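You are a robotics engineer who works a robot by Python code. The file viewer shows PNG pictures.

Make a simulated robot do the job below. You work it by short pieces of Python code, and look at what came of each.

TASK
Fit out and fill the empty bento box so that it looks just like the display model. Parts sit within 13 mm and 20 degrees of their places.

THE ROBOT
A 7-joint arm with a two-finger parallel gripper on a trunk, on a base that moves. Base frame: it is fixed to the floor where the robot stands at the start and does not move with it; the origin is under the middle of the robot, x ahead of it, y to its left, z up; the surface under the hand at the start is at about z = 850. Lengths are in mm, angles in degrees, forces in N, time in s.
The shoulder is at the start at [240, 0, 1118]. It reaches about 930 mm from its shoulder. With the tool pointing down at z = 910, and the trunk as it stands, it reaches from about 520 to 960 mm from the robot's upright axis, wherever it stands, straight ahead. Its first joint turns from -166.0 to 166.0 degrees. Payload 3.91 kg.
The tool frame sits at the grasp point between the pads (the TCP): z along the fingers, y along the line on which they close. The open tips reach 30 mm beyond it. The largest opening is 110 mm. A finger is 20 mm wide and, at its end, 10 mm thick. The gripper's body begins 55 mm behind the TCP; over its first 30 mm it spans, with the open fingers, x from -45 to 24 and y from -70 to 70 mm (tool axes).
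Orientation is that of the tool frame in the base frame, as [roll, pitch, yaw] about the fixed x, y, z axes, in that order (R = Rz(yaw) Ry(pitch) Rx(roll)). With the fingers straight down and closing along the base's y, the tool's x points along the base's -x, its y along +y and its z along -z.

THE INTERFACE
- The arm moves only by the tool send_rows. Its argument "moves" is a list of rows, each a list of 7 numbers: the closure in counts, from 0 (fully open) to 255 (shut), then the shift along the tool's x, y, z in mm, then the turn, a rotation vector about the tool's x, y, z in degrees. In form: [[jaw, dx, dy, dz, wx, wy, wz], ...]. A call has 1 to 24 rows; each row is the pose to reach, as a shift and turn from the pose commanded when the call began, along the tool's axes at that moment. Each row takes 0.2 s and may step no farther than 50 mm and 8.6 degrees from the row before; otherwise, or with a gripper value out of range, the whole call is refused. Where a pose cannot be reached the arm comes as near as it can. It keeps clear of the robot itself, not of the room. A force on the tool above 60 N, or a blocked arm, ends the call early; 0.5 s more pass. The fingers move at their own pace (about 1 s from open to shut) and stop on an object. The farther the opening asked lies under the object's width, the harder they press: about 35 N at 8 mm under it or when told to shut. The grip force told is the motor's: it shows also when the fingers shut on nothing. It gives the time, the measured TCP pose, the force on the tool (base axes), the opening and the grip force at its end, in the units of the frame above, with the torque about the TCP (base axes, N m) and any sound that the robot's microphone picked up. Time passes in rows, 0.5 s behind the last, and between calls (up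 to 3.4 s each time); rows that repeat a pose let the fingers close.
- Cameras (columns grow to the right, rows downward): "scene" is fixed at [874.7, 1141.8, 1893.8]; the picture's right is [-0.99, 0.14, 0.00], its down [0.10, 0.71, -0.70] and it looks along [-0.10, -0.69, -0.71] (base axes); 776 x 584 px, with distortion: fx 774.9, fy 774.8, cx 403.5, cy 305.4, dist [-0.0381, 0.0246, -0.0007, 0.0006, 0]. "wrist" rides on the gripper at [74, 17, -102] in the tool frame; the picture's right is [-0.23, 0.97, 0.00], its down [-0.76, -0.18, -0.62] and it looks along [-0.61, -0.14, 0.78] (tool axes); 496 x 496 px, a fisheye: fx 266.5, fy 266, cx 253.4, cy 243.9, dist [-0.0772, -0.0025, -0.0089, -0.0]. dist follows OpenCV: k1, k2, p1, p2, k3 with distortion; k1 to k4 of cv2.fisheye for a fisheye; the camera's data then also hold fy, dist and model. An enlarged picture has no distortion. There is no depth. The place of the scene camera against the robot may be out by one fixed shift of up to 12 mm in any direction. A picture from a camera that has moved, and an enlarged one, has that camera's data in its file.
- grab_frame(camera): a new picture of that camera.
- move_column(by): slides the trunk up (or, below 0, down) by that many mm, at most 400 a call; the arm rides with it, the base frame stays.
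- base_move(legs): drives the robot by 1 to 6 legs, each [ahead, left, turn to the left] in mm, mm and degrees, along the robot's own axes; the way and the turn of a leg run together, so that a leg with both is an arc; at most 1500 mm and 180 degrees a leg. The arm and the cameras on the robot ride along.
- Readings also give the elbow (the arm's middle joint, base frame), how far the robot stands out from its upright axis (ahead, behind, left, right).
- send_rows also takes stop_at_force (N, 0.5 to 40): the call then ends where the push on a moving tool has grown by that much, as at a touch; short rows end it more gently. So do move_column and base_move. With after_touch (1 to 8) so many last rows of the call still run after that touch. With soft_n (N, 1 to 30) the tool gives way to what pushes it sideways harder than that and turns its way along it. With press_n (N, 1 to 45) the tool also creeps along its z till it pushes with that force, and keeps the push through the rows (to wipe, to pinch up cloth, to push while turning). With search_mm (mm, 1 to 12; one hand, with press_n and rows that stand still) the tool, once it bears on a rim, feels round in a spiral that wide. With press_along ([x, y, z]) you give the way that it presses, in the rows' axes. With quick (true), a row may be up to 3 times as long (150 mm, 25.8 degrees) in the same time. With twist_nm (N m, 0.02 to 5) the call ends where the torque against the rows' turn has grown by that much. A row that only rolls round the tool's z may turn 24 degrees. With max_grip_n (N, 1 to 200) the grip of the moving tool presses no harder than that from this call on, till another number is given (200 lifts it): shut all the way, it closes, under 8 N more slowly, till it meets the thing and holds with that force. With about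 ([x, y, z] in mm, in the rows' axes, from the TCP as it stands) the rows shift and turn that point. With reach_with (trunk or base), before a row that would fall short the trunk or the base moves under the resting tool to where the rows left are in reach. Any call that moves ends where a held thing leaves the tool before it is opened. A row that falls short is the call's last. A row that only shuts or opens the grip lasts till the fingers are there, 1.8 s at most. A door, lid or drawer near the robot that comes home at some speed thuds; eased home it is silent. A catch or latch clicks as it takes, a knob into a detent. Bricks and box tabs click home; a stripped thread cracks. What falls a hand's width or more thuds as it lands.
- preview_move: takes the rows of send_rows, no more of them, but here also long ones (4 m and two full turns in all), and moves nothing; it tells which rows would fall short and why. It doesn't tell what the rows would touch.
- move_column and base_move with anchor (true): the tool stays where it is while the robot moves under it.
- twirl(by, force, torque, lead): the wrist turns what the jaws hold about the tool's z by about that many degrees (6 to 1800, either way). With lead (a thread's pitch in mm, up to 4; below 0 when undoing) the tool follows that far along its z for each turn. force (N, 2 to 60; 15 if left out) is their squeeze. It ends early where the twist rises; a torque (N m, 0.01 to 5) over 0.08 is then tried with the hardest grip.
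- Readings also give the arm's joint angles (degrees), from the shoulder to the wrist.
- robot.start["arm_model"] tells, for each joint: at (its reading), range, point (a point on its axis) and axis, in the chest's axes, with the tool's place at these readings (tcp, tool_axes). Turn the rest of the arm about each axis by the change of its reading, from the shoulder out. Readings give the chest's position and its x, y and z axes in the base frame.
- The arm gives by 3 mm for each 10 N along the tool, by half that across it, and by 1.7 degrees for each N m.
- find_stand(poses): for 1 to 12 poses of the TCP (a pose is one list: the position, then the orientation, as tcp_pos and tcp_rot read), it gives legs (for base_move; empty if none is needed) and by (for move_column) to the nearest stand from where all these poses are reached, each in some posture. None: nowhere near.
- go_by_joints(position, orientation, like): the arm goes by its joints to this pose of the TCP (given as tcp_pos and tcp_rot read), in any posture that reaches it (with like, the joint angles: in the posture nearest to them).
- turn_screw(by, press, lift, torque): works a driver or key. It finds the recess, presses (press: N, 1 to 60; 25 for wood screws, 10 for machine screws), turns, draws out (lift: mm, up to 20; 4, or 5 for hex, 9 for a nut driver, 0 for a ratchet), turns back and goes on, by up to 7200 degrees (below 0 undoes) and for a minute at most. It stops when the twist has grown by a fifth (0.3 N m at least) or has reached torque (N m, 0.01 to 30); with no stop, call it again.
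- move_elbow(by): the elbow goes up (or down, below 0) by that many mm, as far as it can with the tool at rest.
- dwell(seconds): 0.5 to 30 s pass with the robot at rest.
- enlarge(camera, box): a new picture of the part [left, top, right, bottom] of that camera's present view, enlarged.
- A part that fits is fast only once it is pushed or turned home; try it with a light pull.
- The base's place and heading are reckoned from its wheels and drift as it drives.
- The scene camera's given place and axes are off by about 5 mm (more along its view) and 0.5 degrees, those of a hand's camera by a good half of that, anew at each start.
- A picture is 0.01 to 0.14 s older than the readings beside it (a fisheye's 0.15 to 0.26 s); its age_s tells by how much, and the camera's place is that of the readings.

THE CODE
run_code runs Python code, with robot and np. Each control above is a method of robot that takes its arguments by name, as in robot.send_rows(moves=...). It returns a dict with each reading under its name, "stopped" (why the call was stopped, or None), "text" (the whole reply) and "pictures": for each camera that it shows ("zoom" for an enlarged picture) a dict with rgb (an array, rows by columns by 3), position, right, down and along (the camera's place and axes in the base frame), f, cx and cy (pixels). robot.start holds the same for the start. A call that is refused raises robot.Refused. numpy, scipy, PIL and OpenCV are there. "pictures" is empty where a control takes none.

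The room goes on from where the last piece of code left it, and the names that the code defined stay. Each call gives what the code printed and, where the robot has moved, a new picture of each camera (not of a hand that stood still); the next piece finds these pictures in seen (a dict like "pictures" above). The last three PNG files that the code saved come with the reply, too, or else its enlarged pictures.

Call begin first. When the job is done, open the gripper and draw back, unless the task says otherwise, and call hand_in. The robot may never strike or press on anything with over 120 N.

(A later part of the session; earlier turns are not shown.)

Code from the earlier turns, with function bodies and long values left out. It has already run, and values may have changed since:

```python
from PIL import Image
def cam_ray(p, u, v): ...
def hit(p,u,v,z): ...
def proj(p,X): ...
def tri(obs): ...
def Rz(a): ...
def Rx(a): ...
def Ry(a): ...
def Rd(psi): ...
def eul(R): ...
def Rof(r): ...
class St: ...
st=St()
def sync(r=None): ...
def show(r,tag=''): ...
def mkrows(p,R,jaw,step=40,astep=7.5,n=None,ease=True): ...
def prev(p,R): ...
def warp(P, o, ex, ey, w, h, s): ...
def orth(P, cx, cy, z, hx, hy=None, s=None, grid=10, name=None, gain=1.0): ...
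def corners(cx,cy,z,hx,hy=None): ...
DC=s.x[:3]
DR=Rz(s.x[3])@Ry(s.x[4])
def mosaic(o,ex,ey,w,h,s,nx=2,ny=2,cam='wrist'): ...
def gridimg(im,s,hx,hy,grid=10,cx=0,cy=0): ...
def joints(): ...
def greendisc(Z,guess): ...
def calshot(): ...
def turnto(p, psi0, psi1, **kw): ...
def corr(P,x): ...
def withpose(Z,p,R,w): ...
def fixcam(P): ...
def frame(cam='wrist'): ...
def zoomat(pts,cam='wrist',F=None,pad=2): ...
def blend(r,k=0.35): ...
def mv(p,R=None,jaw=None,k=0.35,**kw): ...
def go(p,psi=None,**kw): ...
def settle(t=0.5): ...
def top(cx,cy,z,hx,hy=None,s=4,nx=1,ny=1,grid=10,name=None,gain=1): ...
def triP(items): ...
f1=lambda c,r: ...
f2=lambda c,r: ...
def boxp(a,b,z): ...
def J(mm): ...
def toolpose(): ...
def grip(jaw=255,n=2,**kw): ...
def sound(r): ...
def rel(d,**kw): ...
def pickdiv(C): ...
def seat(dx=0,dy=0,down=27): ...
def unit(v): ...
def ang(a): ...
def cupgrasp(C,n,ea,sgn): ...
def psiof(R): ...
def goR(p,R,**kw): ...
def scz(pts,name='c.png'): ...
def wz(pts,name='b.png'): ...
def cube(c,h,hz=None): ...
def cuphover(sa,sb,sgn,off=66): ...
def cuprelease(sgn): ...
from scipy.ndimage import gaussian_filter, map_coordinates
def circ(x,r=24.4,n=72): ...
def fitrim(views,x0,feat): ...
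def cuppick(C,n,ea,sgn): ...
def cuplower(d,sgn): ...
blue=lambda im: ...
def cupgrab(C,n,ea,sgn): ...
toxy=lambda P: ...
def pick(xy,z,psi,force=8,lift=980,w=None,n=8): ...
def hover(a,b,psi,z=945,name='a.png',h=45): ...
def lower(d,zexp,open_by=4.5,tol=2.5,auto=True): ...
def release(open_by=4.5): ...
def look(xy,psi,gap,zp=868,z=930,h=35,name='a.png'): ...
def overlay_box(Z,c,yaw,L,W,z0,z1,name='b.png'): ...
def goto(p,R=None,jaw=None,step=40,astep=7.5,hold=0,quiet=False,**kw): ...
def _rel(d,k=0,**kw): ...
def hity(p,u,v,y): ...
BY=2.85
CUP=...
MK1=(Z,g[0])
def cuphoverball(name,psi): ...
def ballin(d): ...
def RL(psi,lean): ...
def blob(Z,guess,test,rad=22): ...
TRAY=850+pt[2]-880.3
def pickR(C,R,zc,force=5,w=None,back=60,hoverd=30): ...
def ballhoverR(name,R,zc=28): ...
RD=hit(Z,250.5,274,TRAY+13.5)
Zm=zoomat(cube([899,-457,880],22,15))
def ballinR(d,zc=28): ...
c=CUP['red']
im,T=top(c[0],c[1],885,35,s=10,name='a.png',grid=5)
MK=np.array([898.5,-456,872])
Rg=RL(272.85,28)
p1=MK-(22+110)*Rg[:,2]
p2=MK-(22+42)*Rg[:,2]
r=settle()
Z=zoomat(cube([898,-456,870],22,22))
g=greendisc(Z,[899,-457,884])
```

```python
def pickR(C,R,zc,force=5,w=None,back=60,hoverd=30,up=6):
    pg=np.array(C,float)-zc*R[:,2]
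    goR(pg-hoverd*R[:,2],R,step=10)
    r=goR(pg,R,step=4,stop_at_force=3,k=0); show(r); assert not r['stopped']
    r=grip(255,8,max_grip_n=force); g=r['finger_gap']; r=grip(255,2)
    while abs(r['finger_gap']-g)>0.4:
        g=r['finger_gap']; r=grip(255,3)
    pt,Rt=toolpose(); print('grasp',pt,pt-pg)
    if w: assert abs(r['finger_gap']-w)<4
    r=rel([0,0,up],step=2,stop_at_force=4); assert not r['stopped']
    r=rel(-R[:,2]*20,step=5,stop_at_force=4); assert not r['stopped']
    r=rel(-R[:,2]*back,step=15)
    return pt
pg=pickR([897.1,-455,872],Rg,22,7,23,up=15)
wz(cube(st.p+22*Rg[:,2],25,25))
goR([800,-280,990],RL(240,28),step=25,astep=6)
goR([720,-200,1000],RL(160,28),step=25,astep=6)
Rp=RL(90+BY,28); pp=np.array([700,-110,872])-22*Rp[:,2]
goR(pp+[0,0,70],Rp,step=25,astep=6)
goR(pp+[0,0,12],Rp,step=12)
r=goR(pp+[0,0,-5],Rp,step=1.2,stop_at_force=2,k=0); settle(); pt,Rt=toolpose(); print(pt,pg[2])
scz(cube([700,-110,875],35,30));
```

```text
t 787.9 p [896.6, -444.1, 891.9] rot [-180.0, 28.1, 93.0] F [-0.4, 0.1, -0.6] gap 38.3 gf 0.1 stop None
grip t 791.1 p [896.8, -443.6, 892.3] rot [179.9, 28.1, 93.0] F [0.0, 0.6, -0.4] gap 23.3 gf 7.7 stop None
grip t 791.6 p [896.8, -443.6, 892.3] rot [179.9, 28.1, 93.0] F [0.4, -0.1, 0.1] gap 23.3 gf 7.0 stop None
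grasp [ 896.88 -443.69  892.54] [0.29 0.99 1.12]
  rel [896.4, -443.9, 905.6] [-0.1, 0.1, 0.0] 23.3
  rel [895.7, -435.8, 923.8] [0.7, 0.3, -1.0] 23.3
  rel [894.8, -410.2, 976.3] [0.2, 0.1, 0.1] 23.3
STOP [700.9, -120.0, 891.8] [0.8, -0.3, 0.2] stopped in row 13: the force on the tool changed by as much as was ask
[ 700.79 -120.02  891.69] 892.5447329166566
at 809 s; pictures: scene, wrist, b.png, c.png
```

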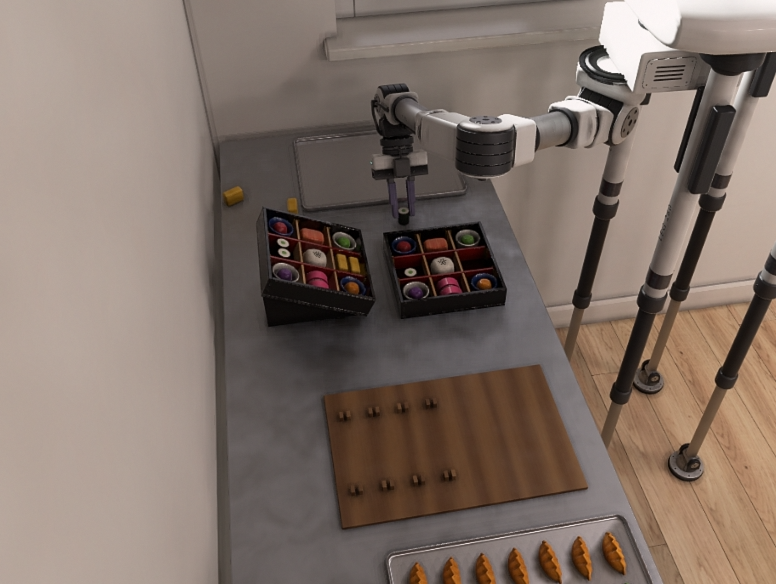

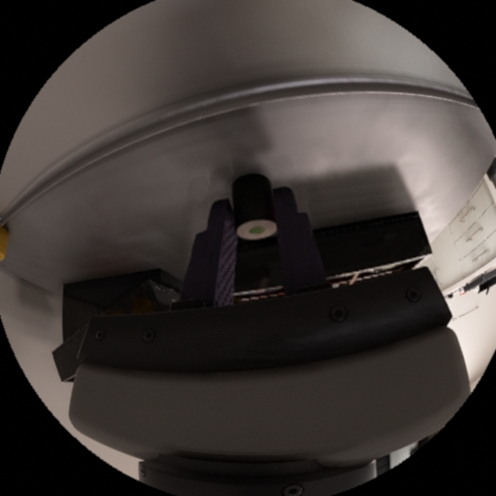

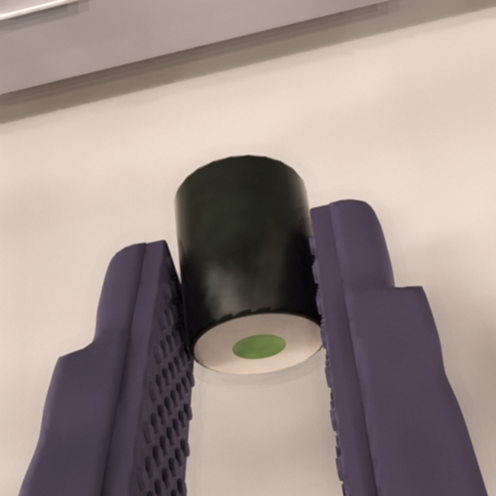

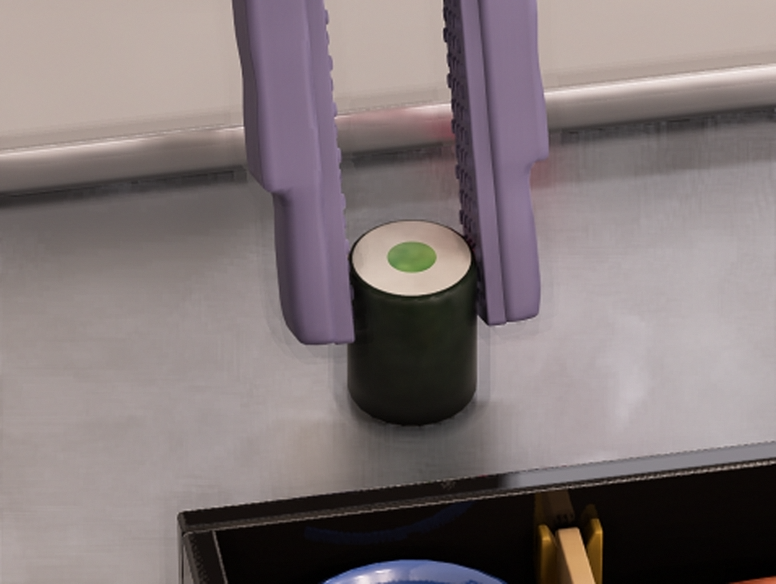

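```python
r=grip(J(38),3,max_grip_n=200)
r=rel(-st.R[:,2]*45,step=10)
st.psi=90+BY
go([700,-110,945],90+BY,step=15,astep=5); go([700,-110,930],90+BY); settle()
Z=zoomat(cube([700,-110,880],22,15)); g=greendisc(Z,[700,-110,884]); M=hit(Z,*g[0],884); print(M,toolpose()[0])
assert np.linalg.norm(M[:2]-[700,-110])<6
pg=pick([M[0],M[1]-1],896,90+BY,6,w=23)
e=hover(64,-14,90+BY,z=950)
```

```text
grip t 810.3 p [700.7, -120.0, 891.9] rot [180.0, 28.2, -87.4] F [-0.3, 0.3, 0.7] gap 38.0 gf 0.0 stop None
  rel [700.5, -141.0, 931.2] [-0.3, -0.1, -0.1] 38.0
[ 700.3  -106.31  884.  ] [ 699.19 -109.47  930.04]
 t 816.3 p [699.3, -107.1, 895.8] rot [-179.9, -0.1, -87.4] F [0.0, -0.8, -0.1] gap 38.0 gf 0.1 stop None
grip t 819.7 p [699.2, -107.0, 896.0] rot [-179.9, -0.1, -87.4] F [0.9, -0.4, -0.5] gap 23.3 gf 7.1 stop None
  >> mean force: [0.09, -0.17, -0.01]
grip t 820.2 p [699.2, -107.0, 896.0] rot [-179.9, -0.1, -87.4] F [0.5, 1.1, 0.7] gap 23.3 gf 7.2 stop None
grasp [ 699.31 -106.75  895.41]
  rel [699.5, -107.8, 911.0] [-0.4, 1.0, -0.6] 23.3
 t 822.5 p [700.1, -107.1, 979.9] rot [-179.9, -0.1, -87.5] F [-1.0, 0.0, 0.3] gap 23.3 gf 7.2 stop None
err [-0.76  0.07  0.61] [-79.3, 95.0, 83.3, 117.2, 82.3, 93.6, 48.7] 23.3
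cam [ 702.1   -17.42 1051.91] tcp [713.78  57.93 949.39]
at 826 s; pictures: scene, wrist, a.png
```

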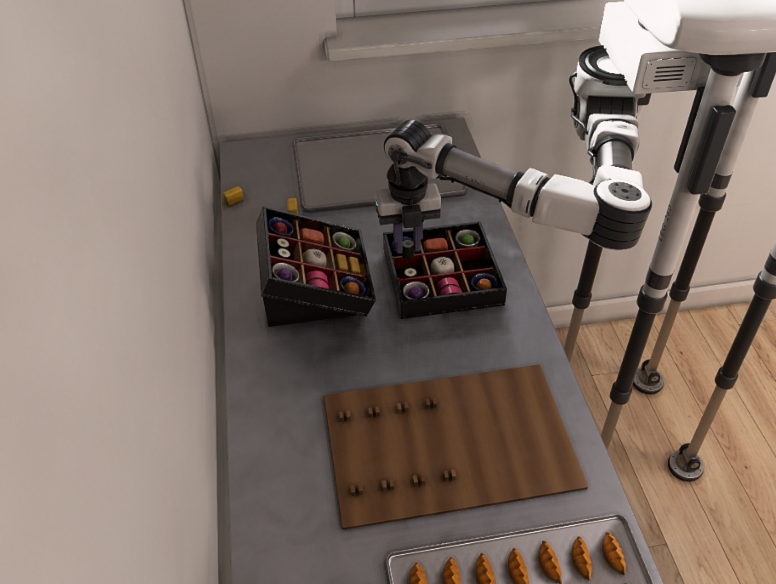

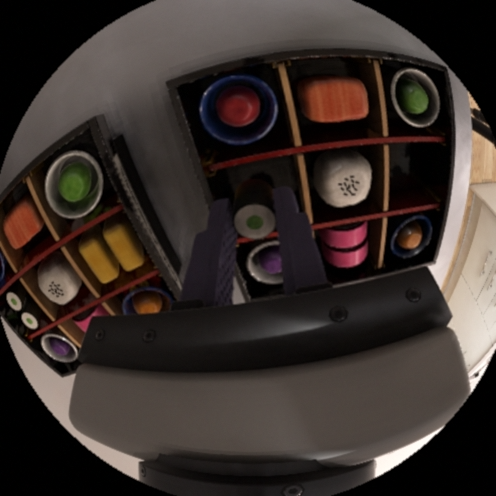

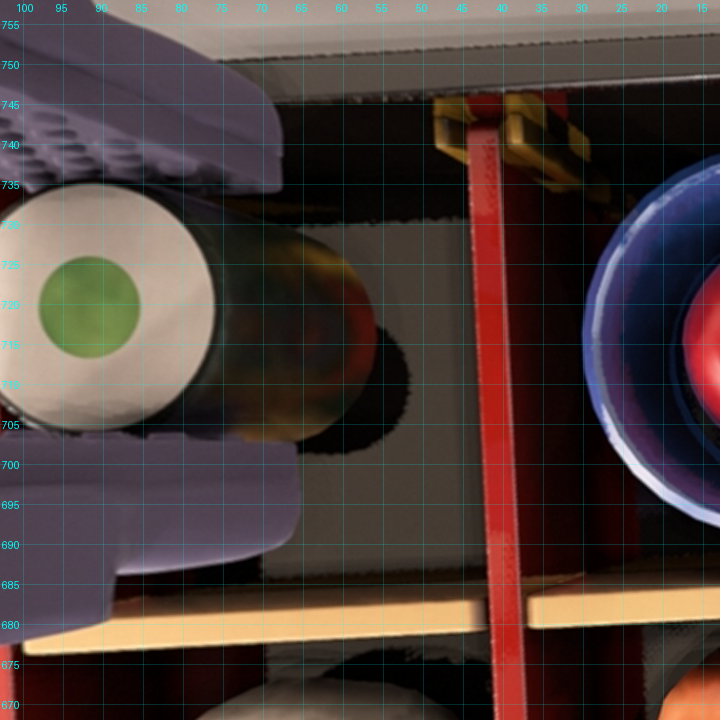

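```python
ok=lower([-0.8,0.6],pg[2]+5.6,open_by=5)
if ok:
    go([720,-100,1010],60,jaw=J(36),max_grip_n=200)
    go([860,-230,1010],27)
    EG=np.array([1057,-223.5,870]); Rg=RL(27,30)
    p1=EG-(22+110)*Rg[:,2]; p2=EG-(22+45)*Rg[:,2]; print(p1,p2)
    goR(p1,Rg,step=20,astep=5); print(st.last['joint angles'],st.last['elbow'])
    prev(EG-22*Rg[:,2],Rg)
    goR(p2,Rg,step=10,stop_at_force=6); r=settle(); show(r); print(r['joint angles'],r['elbow'])
    Z=zoomat(cube([1057,-223.5,866],28,20)); overlay_box(Z,[1057,-223.5],27,42,20,850,880); print(Z['position'])
    scz(cube([1030,-225,930],70,80));
```

```text
rel [711.5, 58.0, 949.6] [0.2, -0.7, -0.1] 23.3
  rel [711.8, 58.6, 916.0] [0.5, 0.0, -0.3] 23.3
STOP [711.1, 60.0, 901.2] [0.8, 0.1, 0.5] stopped in row 13: the force on the tool changed by as much as was ask
at [711.55  60.05 901.32] expected z 901.0067091745092
grip t 833.1 p [711.1, 60.1, 901.2] rot [180.0, -0.2, -86.9] F [0.5, -0.1, -1.0] gap 28.1 gf 0.0 stop None
  >> mean force: [0.31, 0.08, -0.12]
  rel [711.9, 59.1, 927.8] [-1.1, 1.0, 0.2] 28.1
  rel [712.3, 57.9, 971.7] [0.9, -0.1, -0.9] 28.1
[ 998.19 -253.46  984.32] [1027.15 -238.71  928.02]
[-14.7, 101.9, 96.5, 68.1, 105.9, 83.5, 98.5] [661.2, -36.6, 1161.4]
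every row is in reach
 t 844.6 p [1027.5, -238.2, 926.7] rot [-179.9, 29.7, -152.9] F [0.1, 0.2, 0.0] gap 36.1 gf 0.0 stop None
[-13.1, 97.0, 99.5, 61.3, 108.4, 77.8, 101.5] [668.6, -43.0, 1130.3]
[ 917.52 -277.06  978.25]
at 845 s; pictures: scene, wrist, b.png, c.png
```

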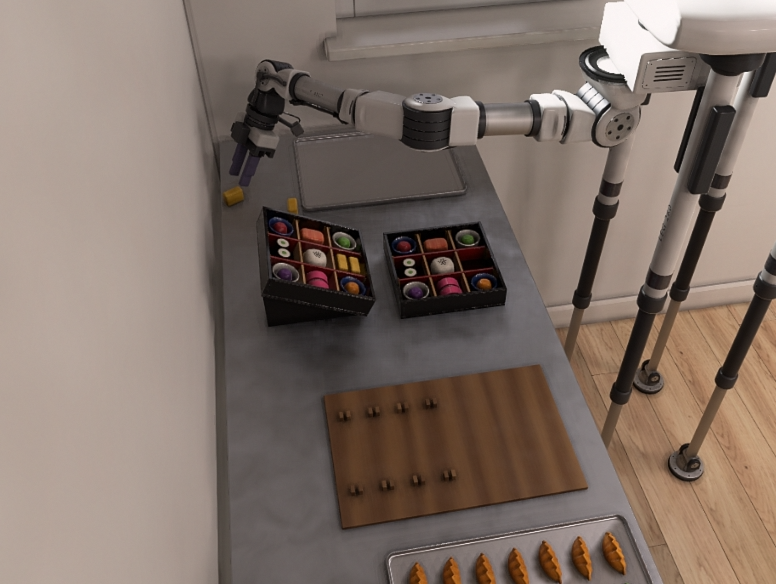

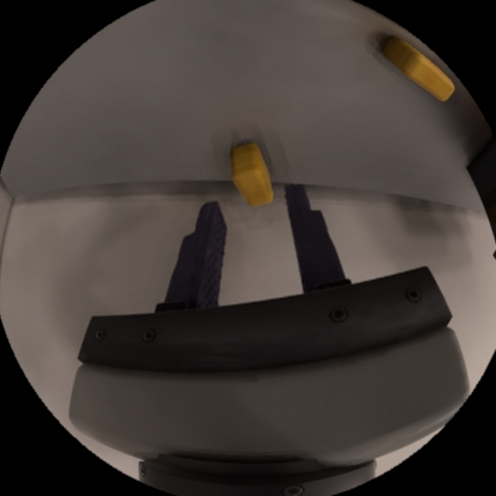

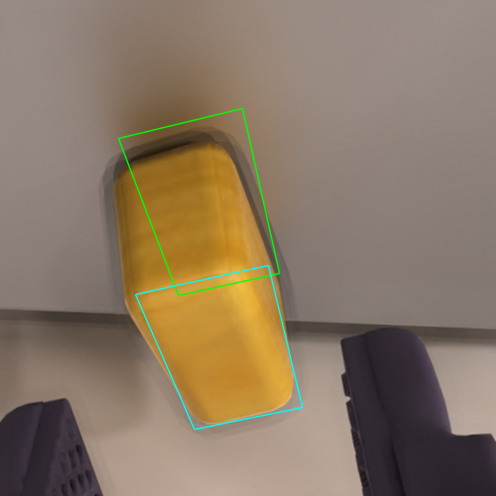

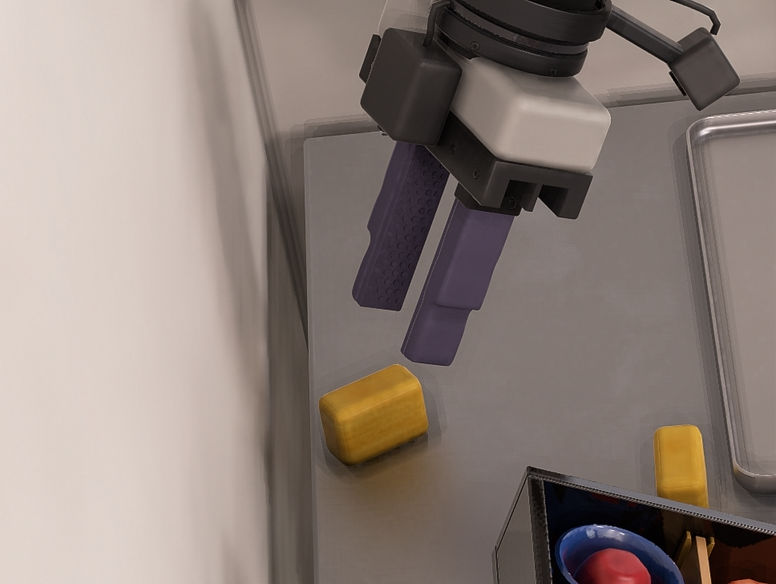

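```python
pg=pickR([1056.5,-225.0,869],Rg,22,7,20,up=8)
goR([860,-250,1000],RL(40,30),step=25,astep=6)
Rp=RL(90+BY,30); pp=np.array([700,-110,869])-22*Rp[:,2]
goR(pp+[0,-30,110],Rp,step=25,astep=6)
goR(pp+[0,0,60],Rp,step=20,astep=6)
goR(pp+[0,0,12],Rp,step=12)
r=goR(pp+[0,0,-5],Rp,step=1.2,stop_at_force=2,k=0); settle(); pt,Rt=toolpose(); print(pt,pg[2])
scz(cube([700,-110,875],35,30));
assert abs(pt[2]-pg[2])<3
r=grip(J(36),3,max_grip_n=200)
r=rel(-st.R[:,2]*45,step=10)
st.psi=90+BY
go([700,-110,945],90+BY,step=15,astep=5); go([715,-40,975],90+BY); settle()
im,T=top(700,-110,878,35,s=10,name='a.png',grid=5); print(T[0]['position'])
```

```text
t 847.5 p [1047.0, -228.4, 887.6] rot [179.7, 30.1, -153.2] F [-0.2, -0.3, -0.1] gap 36.1 gf 0.1 stop None
grip t 850.4 p [1047.0, -228.2, 887.8] rot [-179.9, 29.9, -153.1] F [-0.2, 0.8, -0.3] gap 19.7 gf 8.8 stop None
grip t 850.9 p [1047.0, -228.2, 887.8] rot [-179.9, 29.9, -153.1] F [-0.1, 0.7, 0.9] gap 19.7 gf 8.8 stop None
grasp [1047.27 -228.19  887.96] [ 0.57  1.8  -0.09]
  rel [1046.8, -231.1, 896.1] [0.2, 0.9, 0.0] 19.7
  rel [1038.2, -234.3, 913.6] [-1.0, -0.9, -0.4] 19.7
  rel [1011.2, -247.8, 965.4] [0.8, 0.3, 0.4] 19.7
STOP [700.0, -121.1, 888.8] [-0.1, -0.5, 0.6] stopped in row 13: the force on the tool changed by as much as was ask
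[ 701.03 -120.58  888.32] 887.9626663654134
grip t 865.7 p [700.2, -121.2, 888.8] rot [179.6, 29.9, -87.3] F [1.1, -0.1, 0.1] gap 35.7 gf 0.1 stop None
  rel [701.4, -144.4, 927.5] [-0.2, -0.2, 0.1] 35.7
[ 703.64 -115.2  1076.36]
at 870 s; pictures: scene, wrist, c.png, a.png
```

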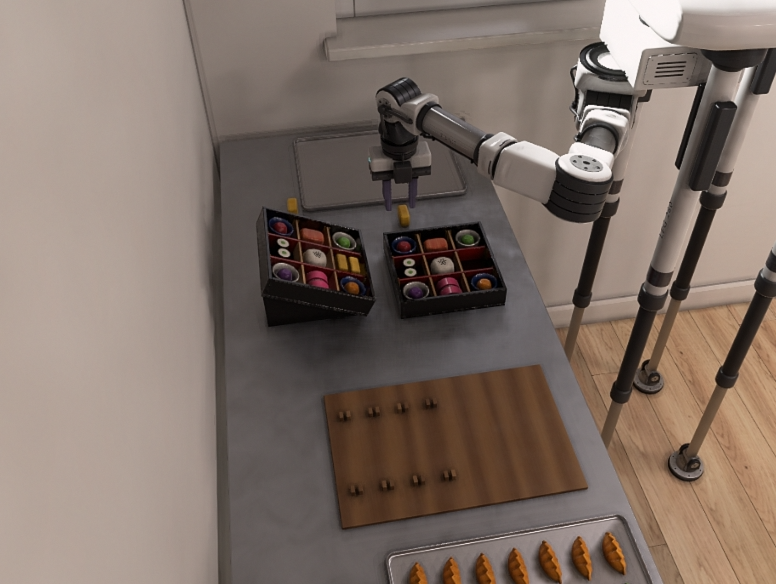

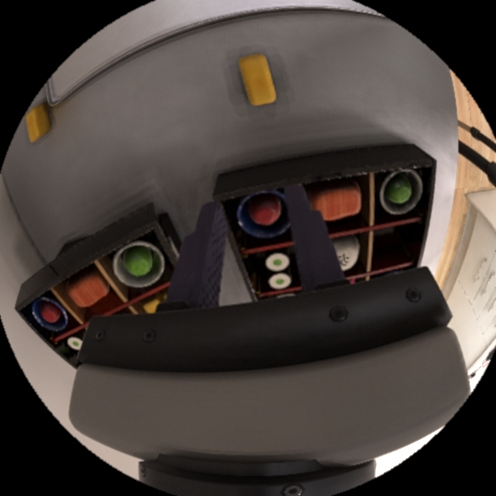

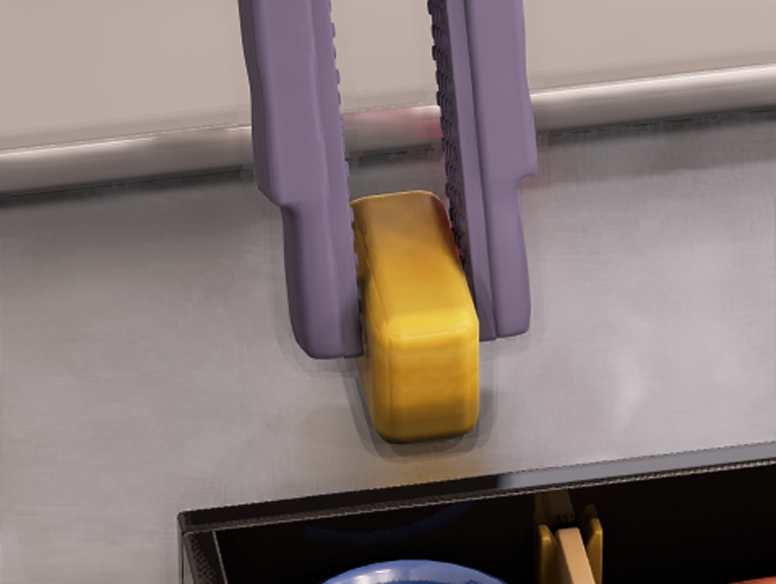

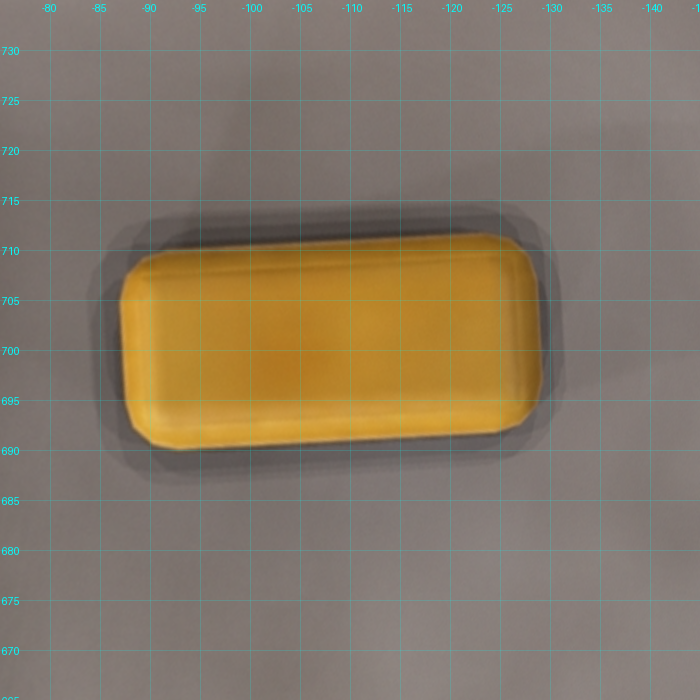

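```python
go([700.9,-108.8,940],90+BY,step=20); go([700.9,-108.8,925],90+BY,step=10)
pg=pick([700.9,-108.8],895,90+BY,6,w=20)
e=hover(-71,0,90+BY,z=948)
```

```text
t 873.6 p [699.9, -106.7, 894.2] rot [179.9, 0.2, -87.0] F [-0.7, -0.3, 0.7] gap 35.7 gf 0.1 stop None
grip t 877.0 p [699.9, -106.7, 894.3] rot [179.9, 0.1, -87.0] F [-1.1, 0.6, 0.9] gap 19.4 gf 7.1 stop None
  >> mean force: [0.11, -0.04, -0.1]
grip t 877.5 p [699.9, -106.7, 894.3] rot [179.9, 0.1, -87.0] F [-1.2, -0.3, 0.3] gap 19.4 gf 7.3 stop None
grasp [ 699.54 -106.98  894.36]
  rel [700.4, -108.9, 910.3] [0.8, -0.2, -0.1] 19.4
 t 880.0 p [700.3, -108.8, 981.6] rot [179.9, 0.2, -87.0] F [-0.4, 0.4, -0.7] gap 19.4 gf 7.5 stop None
err [-1.23  0.68 -0.5 ] [-100.0, 92.1, 80.5, 139.5, 81.4, 94.7, 47.3] 19.4
cam [ 567.03  -11.38 1050.58] tcp [578.71  64.59 948.5 ]
at 884 s; pictures: scene, wrist, a.png
```

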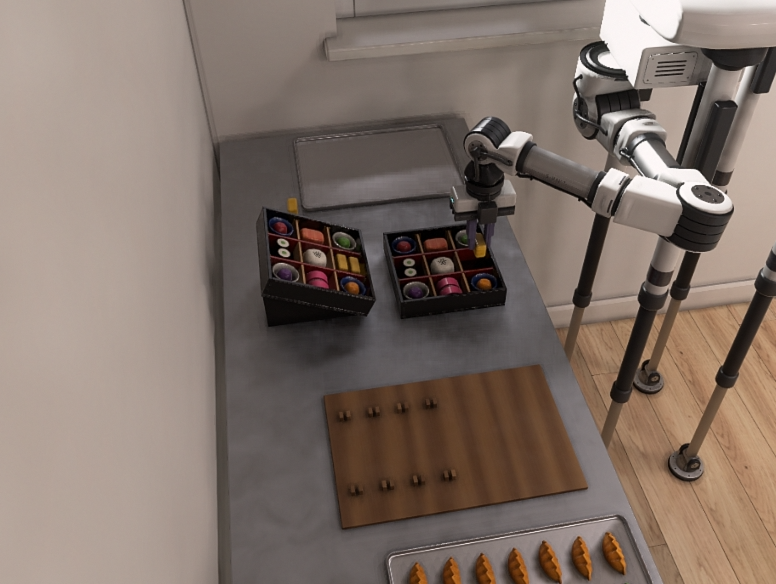

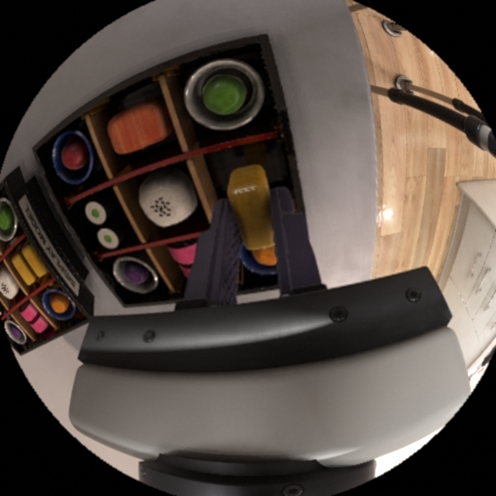

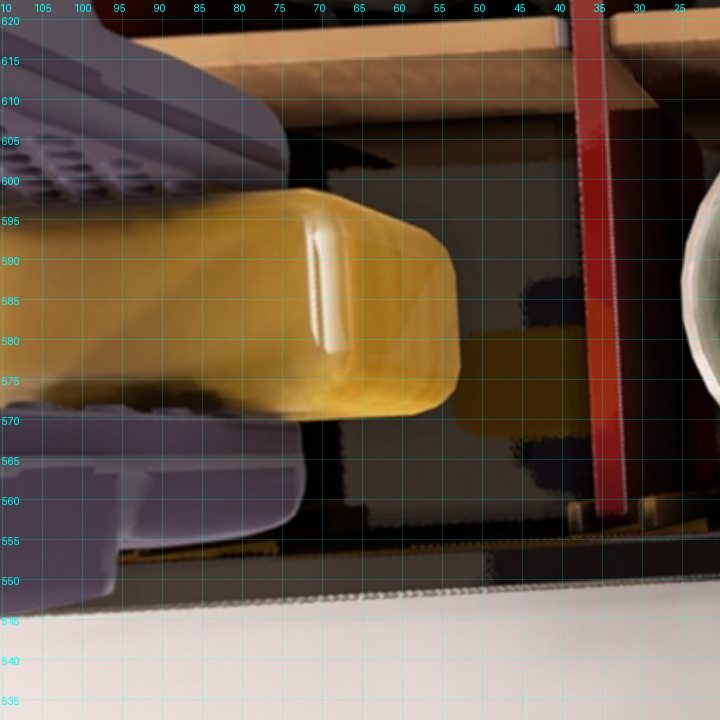

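```python
ok=lower([-1.5,0],pg[2]+5.6,open_by=3.8)
if ok:
    go([720,-100,1010],90,jaw=J(34),max_grip_n=200)
    go([945,-95,1040],90); r=settle(); settle()
    im,T=top(931,-162,878,35,s=10,name='a.png',grid=5); print(T[0]['position'],r['joint angles'])
```

```text
rel [576.2, 65.6, 948.0] [0.3, -0.3, 0.1] 19.4
  rel [576.3, 65.8, 914.7] [1.0, -0.5, 0.5] 19.4
STOP [575.8, 65.0, 900.6] [-0.5, -0.5, 0.9] stopped in row 14: the force on the tool changed by as much as was ask
at [575.91  65.59 900.32] expected z 899.9641531250712
grip t 891.0 p [575.8, 65.0, 900.6] rot [179.9, 0.1, -87.0] F [0.0, 0.1, -0.4] gap 23.4 gf 0.1 stop None
  >> mean force: [0.18, 0.04, -0.19]
  rel [576.4, 64.2, 926.1] [-0.1, 0.6, 0.4] 23.4
  rel [575.6, 65.3, 971.2] [-0.2, 0.2, 0.3] 23.4
[ 926.97 -171.1  1144.28] [-32.2, 103.5, 87.0, 63.4, 79.0, 98.5, 58.1]
at 898 s; pictures: scene, wrist, a.png
```

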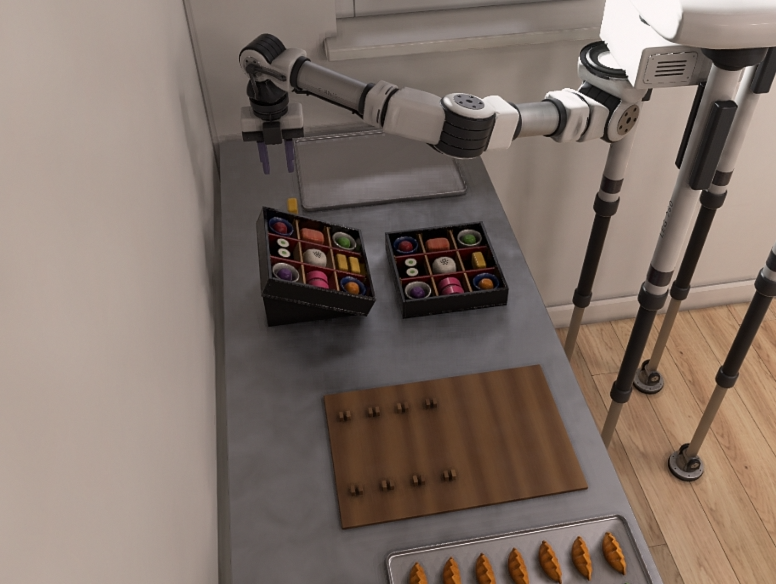

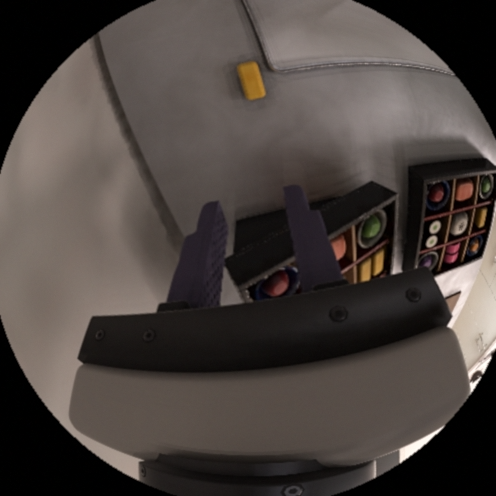

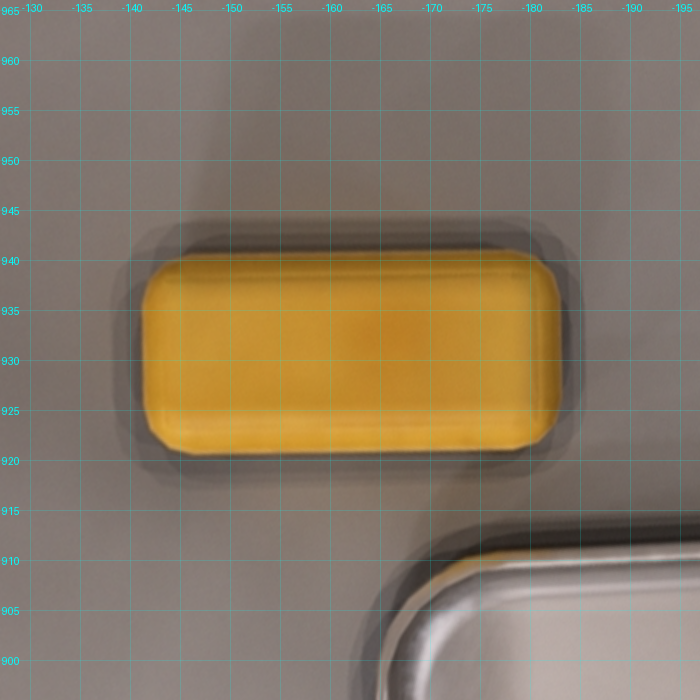

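```python
go([760,-80,1030],90); go([670,130,1020],90,jaw=0); r=settle(); settle()
im,T=top(645,68,886,112,s=4,nx=2,ny=2,name='a.png',gain=1.2); print(T[0]['position'])
```

```text
[ 655.74   57.41 1120.05]
at 902 s; pictures: scene, wrist, a.png
```

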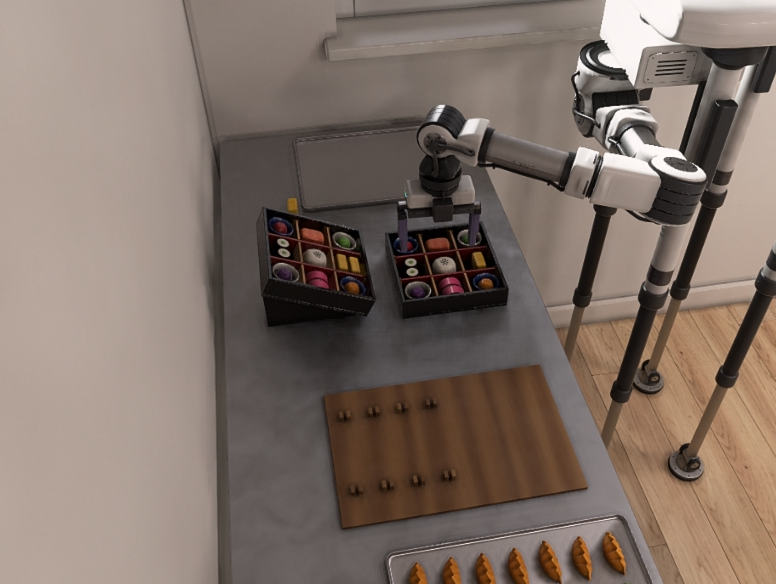

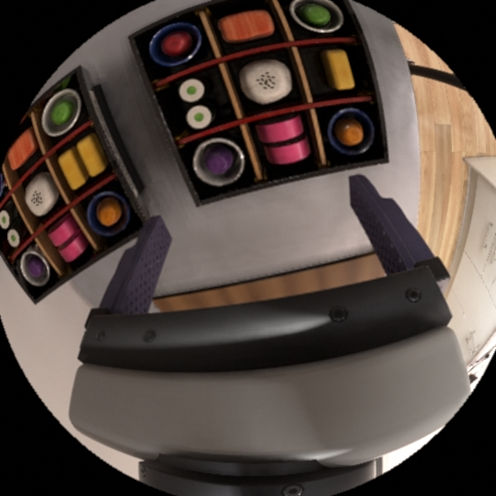

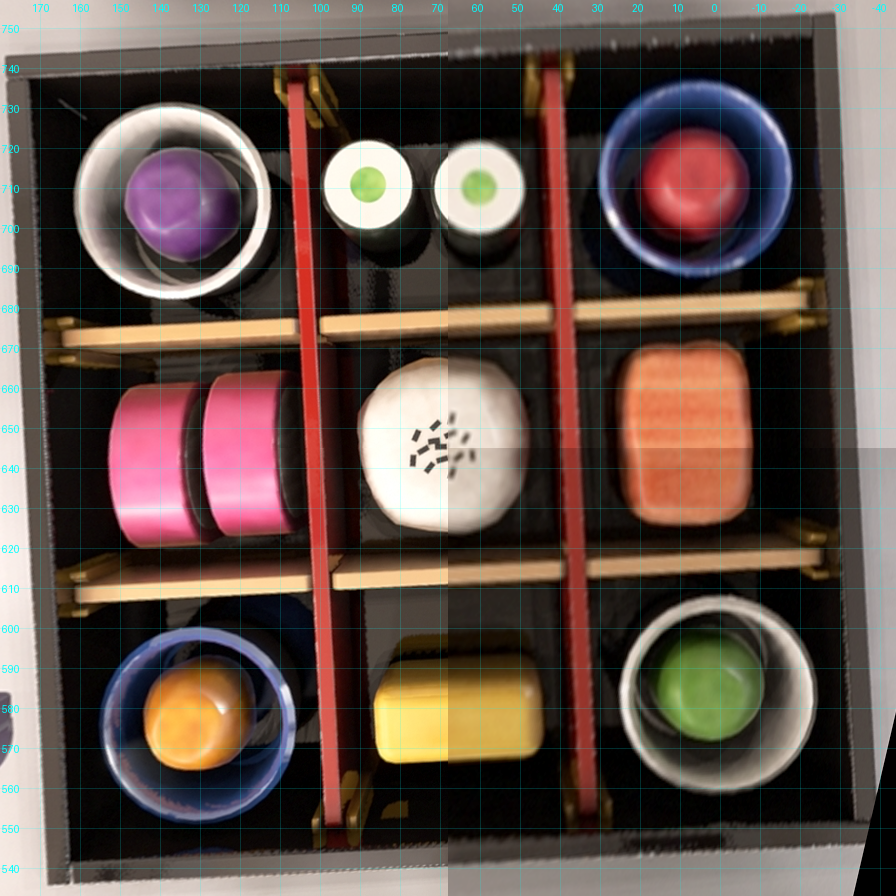

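```python
BC=np.array([645.2,69.6])
c=boxp(-68,0,0); imE,T=top(c[0],c[1],884,30,s=10)
go([800,90,1060],20); go([880,60,1070],0); settle(); settle()
imDE,T=mosaic(DC+np.array([9,4,0])*0+DR@[-25,40,-14],-DR[:,1],-DR[:,0],80,80,8,1,1)
def enh(im):
    g=im[...,1].astype(float)/np.maximum(im[...,0],1); m=(im[...,0]>150)&(im[...,2]<0.7*im[...,0])
    lo,hi=np.percentile(g[m],[3,90]); return (np.clip((gaussian_filter(g,2)-lo)/(hi-lo),0,1)*255*m).astype(np.uint8)
Image.fromarray(np.hstack([imDE,np.dstack([enh(imDE)]*3)])).save('a.png')
Image.fromarray(np.hstack([imE,np.dstack([enh(imE)]*3)])).save('b.png')
```

```text
at 907 s; pictures: scene, wrist, a.png, b.png
```

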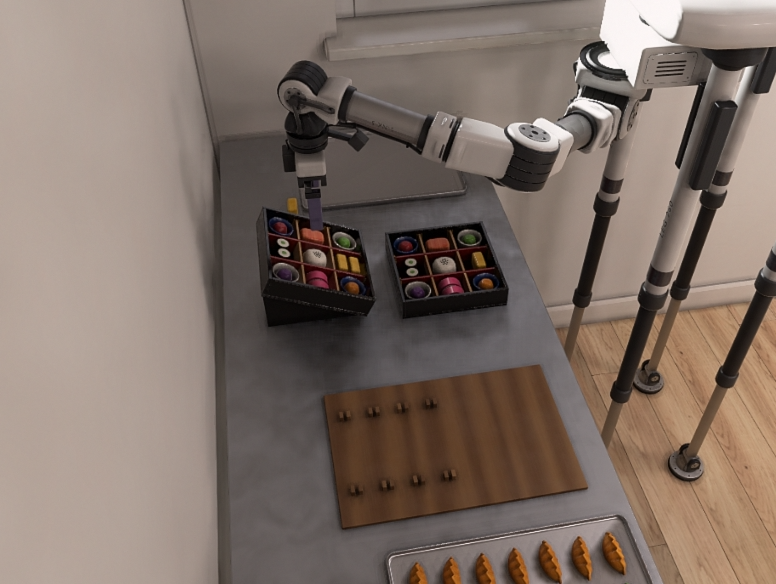

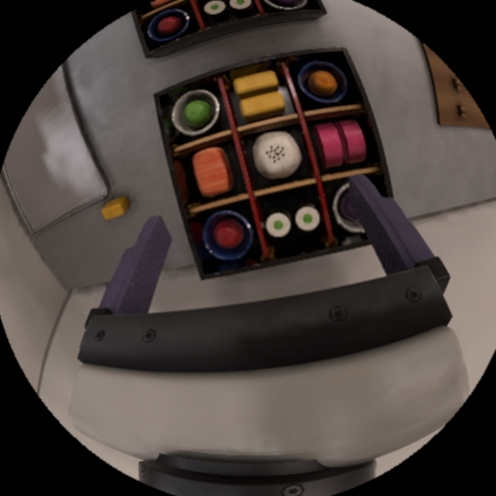

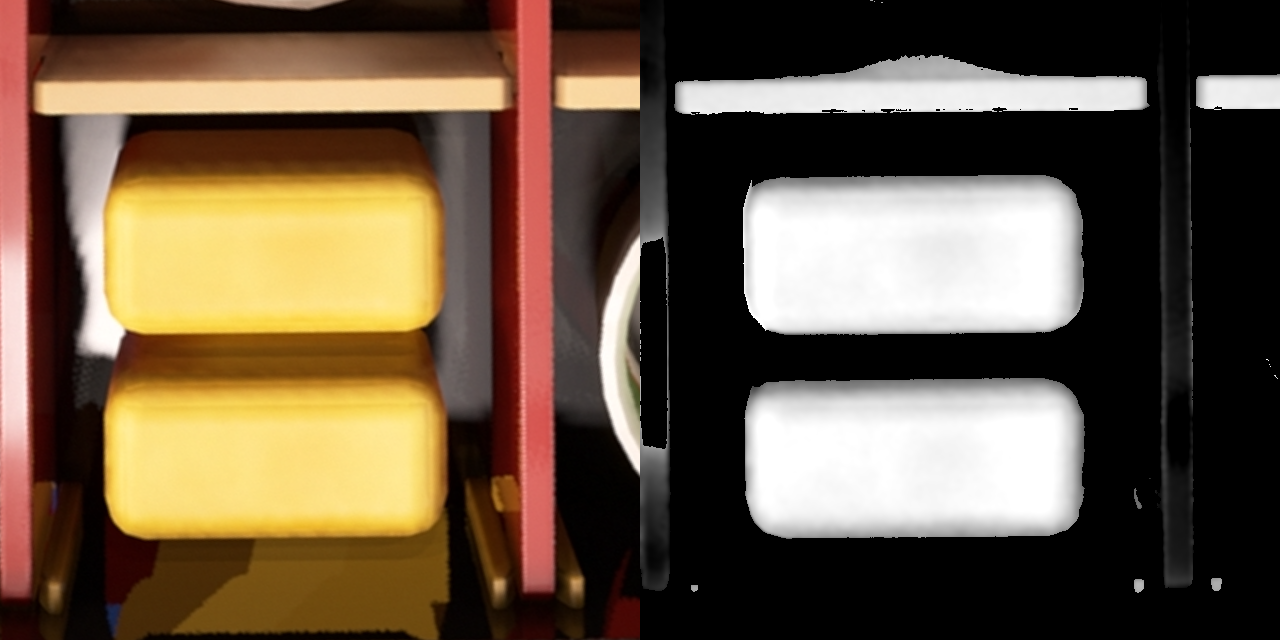

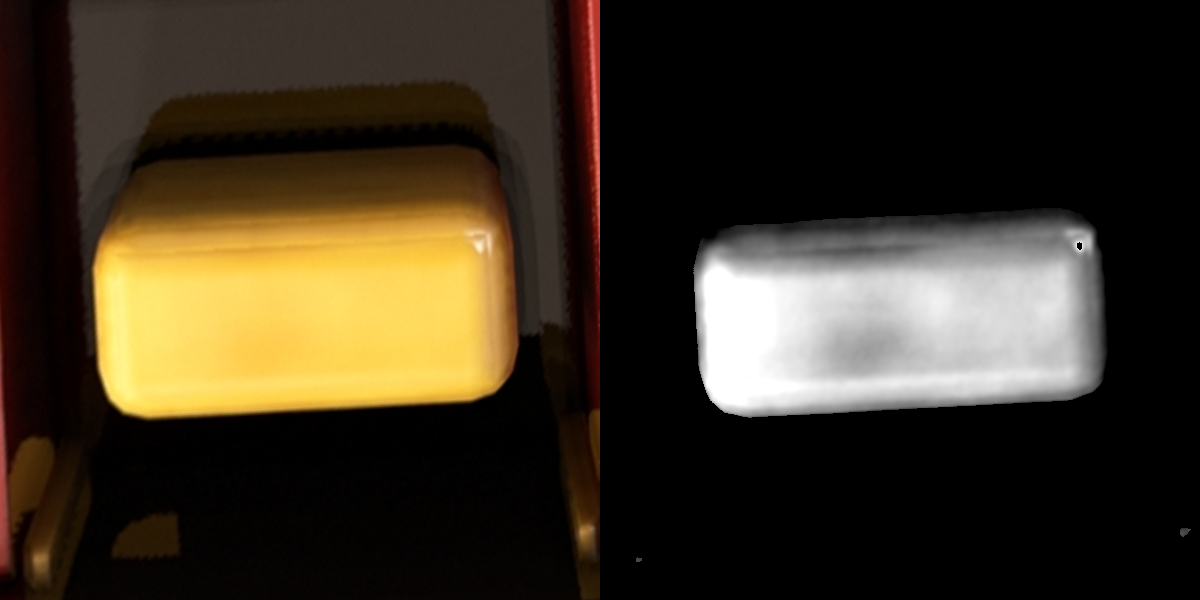

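```python
go([740,60,1040],60,jaw=J(27))
E1=np.array([576.6,65.4])
go([E1[0],E1[1],985],90+BY)
go([E1[0],E1[1],935],90+BY,step=15); r=settle(); pt,Rt=toolpose(); print(pt,r['finger_gap'])
im,T=top(E1[0],E1[1],883,40,s=9,name='a.png',grid=5); print(T[0]['position'])
```

```text
[576.71  67.37 935.49] 27.4
[ 564.4    -8.53 1037.54]
at 912 s; pictures: scene, wrist, a.png
```

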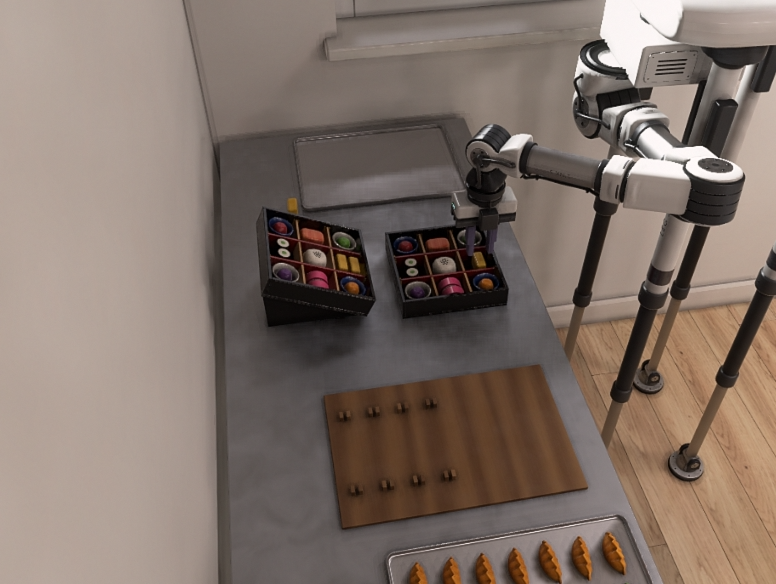

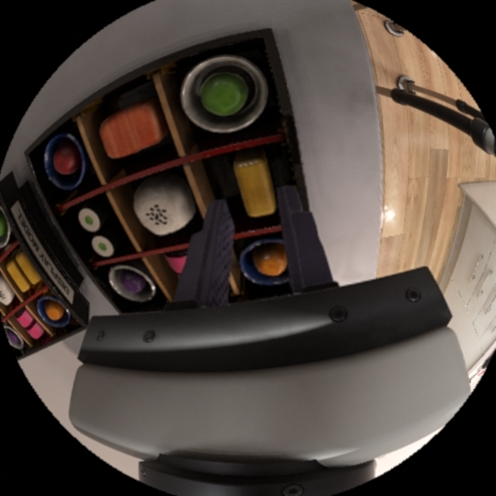

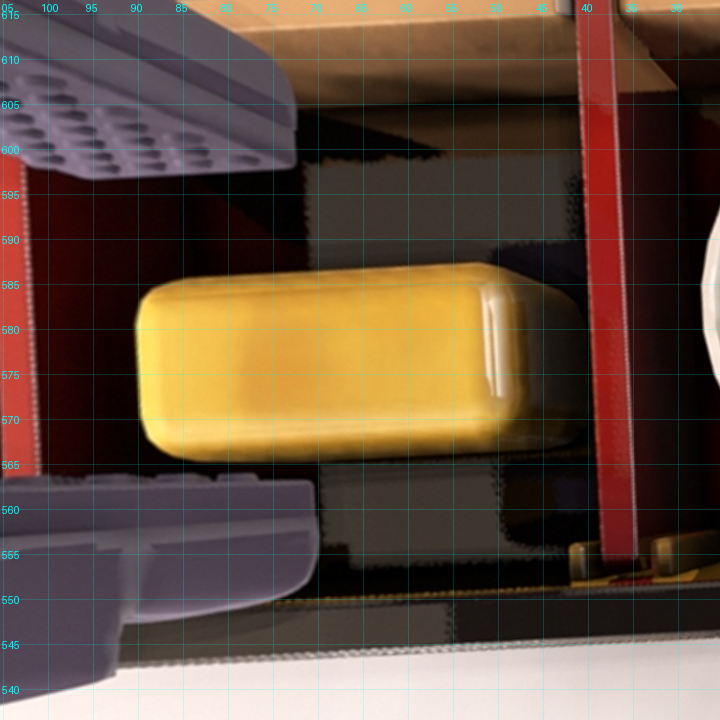

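```python
r=rel([0.5,0,0],step=1)
pg=pick([st.p[0],st.p[1]],901,90+BY,6,w=20,lift=985)
go([620,66,990],180+BY,astep=6.5)
e=hover(-68.5,0,270+BY,z=948)
```

```text
rel [577.1, 65.9, 934.8] [-0.2, 0.2, 0.0] 27.4
 t 914.3 p [576.3, 64.3, 900.7] rot [-179.7, 0.0, -87.1] F [0.2, 0.1, -0.2] gap 27.4 gf 0.1 stop None
grip t 917.1 p [576.1, 64.7, 900.9] rot [179.8, 0.1, -87.1] F [0.0, 0.5, 0.0] gap 19.3 gf 7.2 stop None
  >> mean force: [-0.02, 0.02, 0.1]
grip t 917.6 p [576.1, 64.7, 900.9] rot [179.8, 0.1, -87.1] F [0.2, 0.2, 0.0] gap 19.3 gf 7.1 stop None
grasp [577.07  65.15 901.33]
  rel [576.4, 64.2, 916.8] [-0.8, 0.2, -0.3] 19.3
 t 919.9 p [576.1, 66.5, 985.8] rot [179.9, 0.1, -87.1] F [-0.2, 0.6, -0.1] gap 19.3 gf 7.8 stop None
err [-1.34  0.54 -0.48] [-102.2, 108.2, 86.4, 139.5, 75.3, 78.5, -128.8] 19.3
cam [ 590.4   141.43 1050.63] tcp [578.12  65.65 948.48]
at 928 s; pictures: scene, wrist, a.png
```

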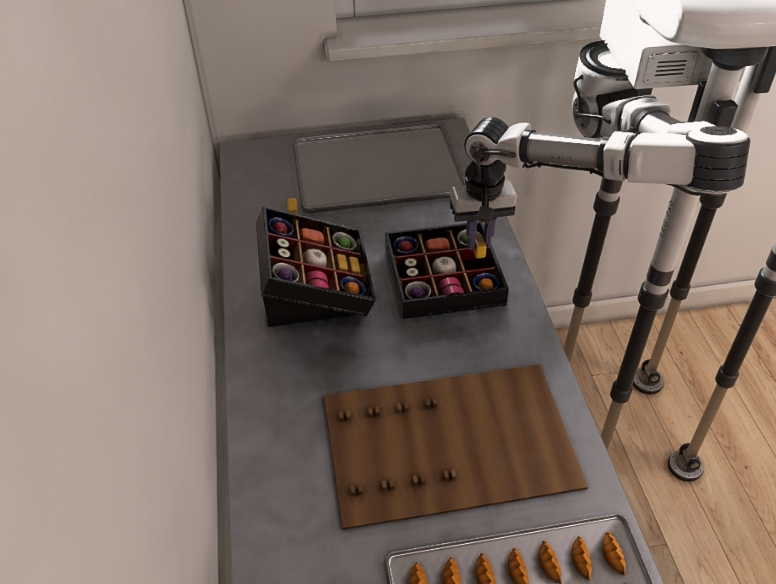

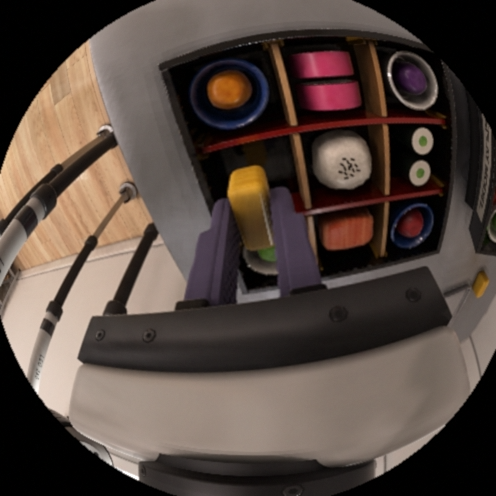

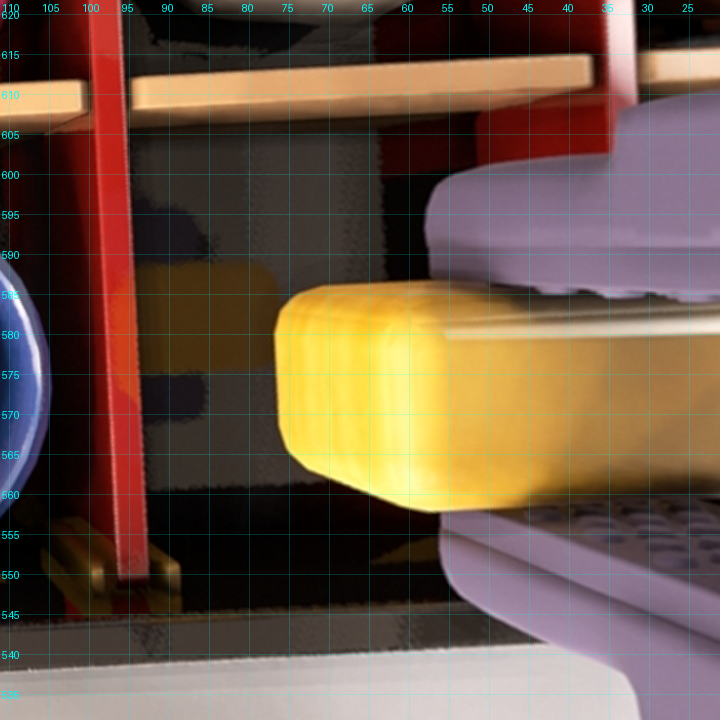

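```python
ok=lower([-3.8,1.3],pg[2],open_by=5.5)
if ok:
    go([640,0,1010],180,jaw=J(34),max_grip_n=200,astep=6.5)
    go([760,-130,1010],91,astep=6.5)
    Z=look([930.8,-162.6],90.8,34,zp=878)
    overlay_box(Z,[930.8,-162.1],90.8,42,20,850,879)
```

```text
rel [573.8, 67.2, 948.5] [0.2, 0.1, 0.0] 19.3
  rel [573.5, 67.0, 912.8] [-0.6, 0.6, -0.2] 19.3
STOP [574.2, 68.6, 900.9] [-0.2, -0.2, 0.2] stopped in row 14: the force on the tool changed by as much as was ask
at [574.03  68.   900.74] expected z 901.3347286601997
grip t 935.9 p [574.2, 68.6, 900.9] rot [179.8, 0.1, 92.8] F [-0.7, 0.2, -0.3] gap 24.9 gf 0.1 stop None
  >> mean force: [0.21, -0.14, -0.07]
  rel [574.3, 67.0, 926.9] [-0.4, 0.7, 0.1] 24.9
  rel [573.4, 67.5, 971.1] [-0.2, -0.2, -0.8] 24.9
ERR [ 2.   3.9 -1.6]
 t 947.0 p [932.8, -158.7, 983.4] rot [179.7, 0.1, -89.2] F [0.7, 0.3, 1.2] gap 34.7 gf 0.1 stop None
cam [ 917.73 -237.06 1031.88] tcp [ 932.13 -161.67  929.72] [-29.0, 93.1, 88.7, 71.2, 87.5, 92.3, 47.1] 34.7
at 949 s; pictures: scene, wrist, a.png, b.png
```

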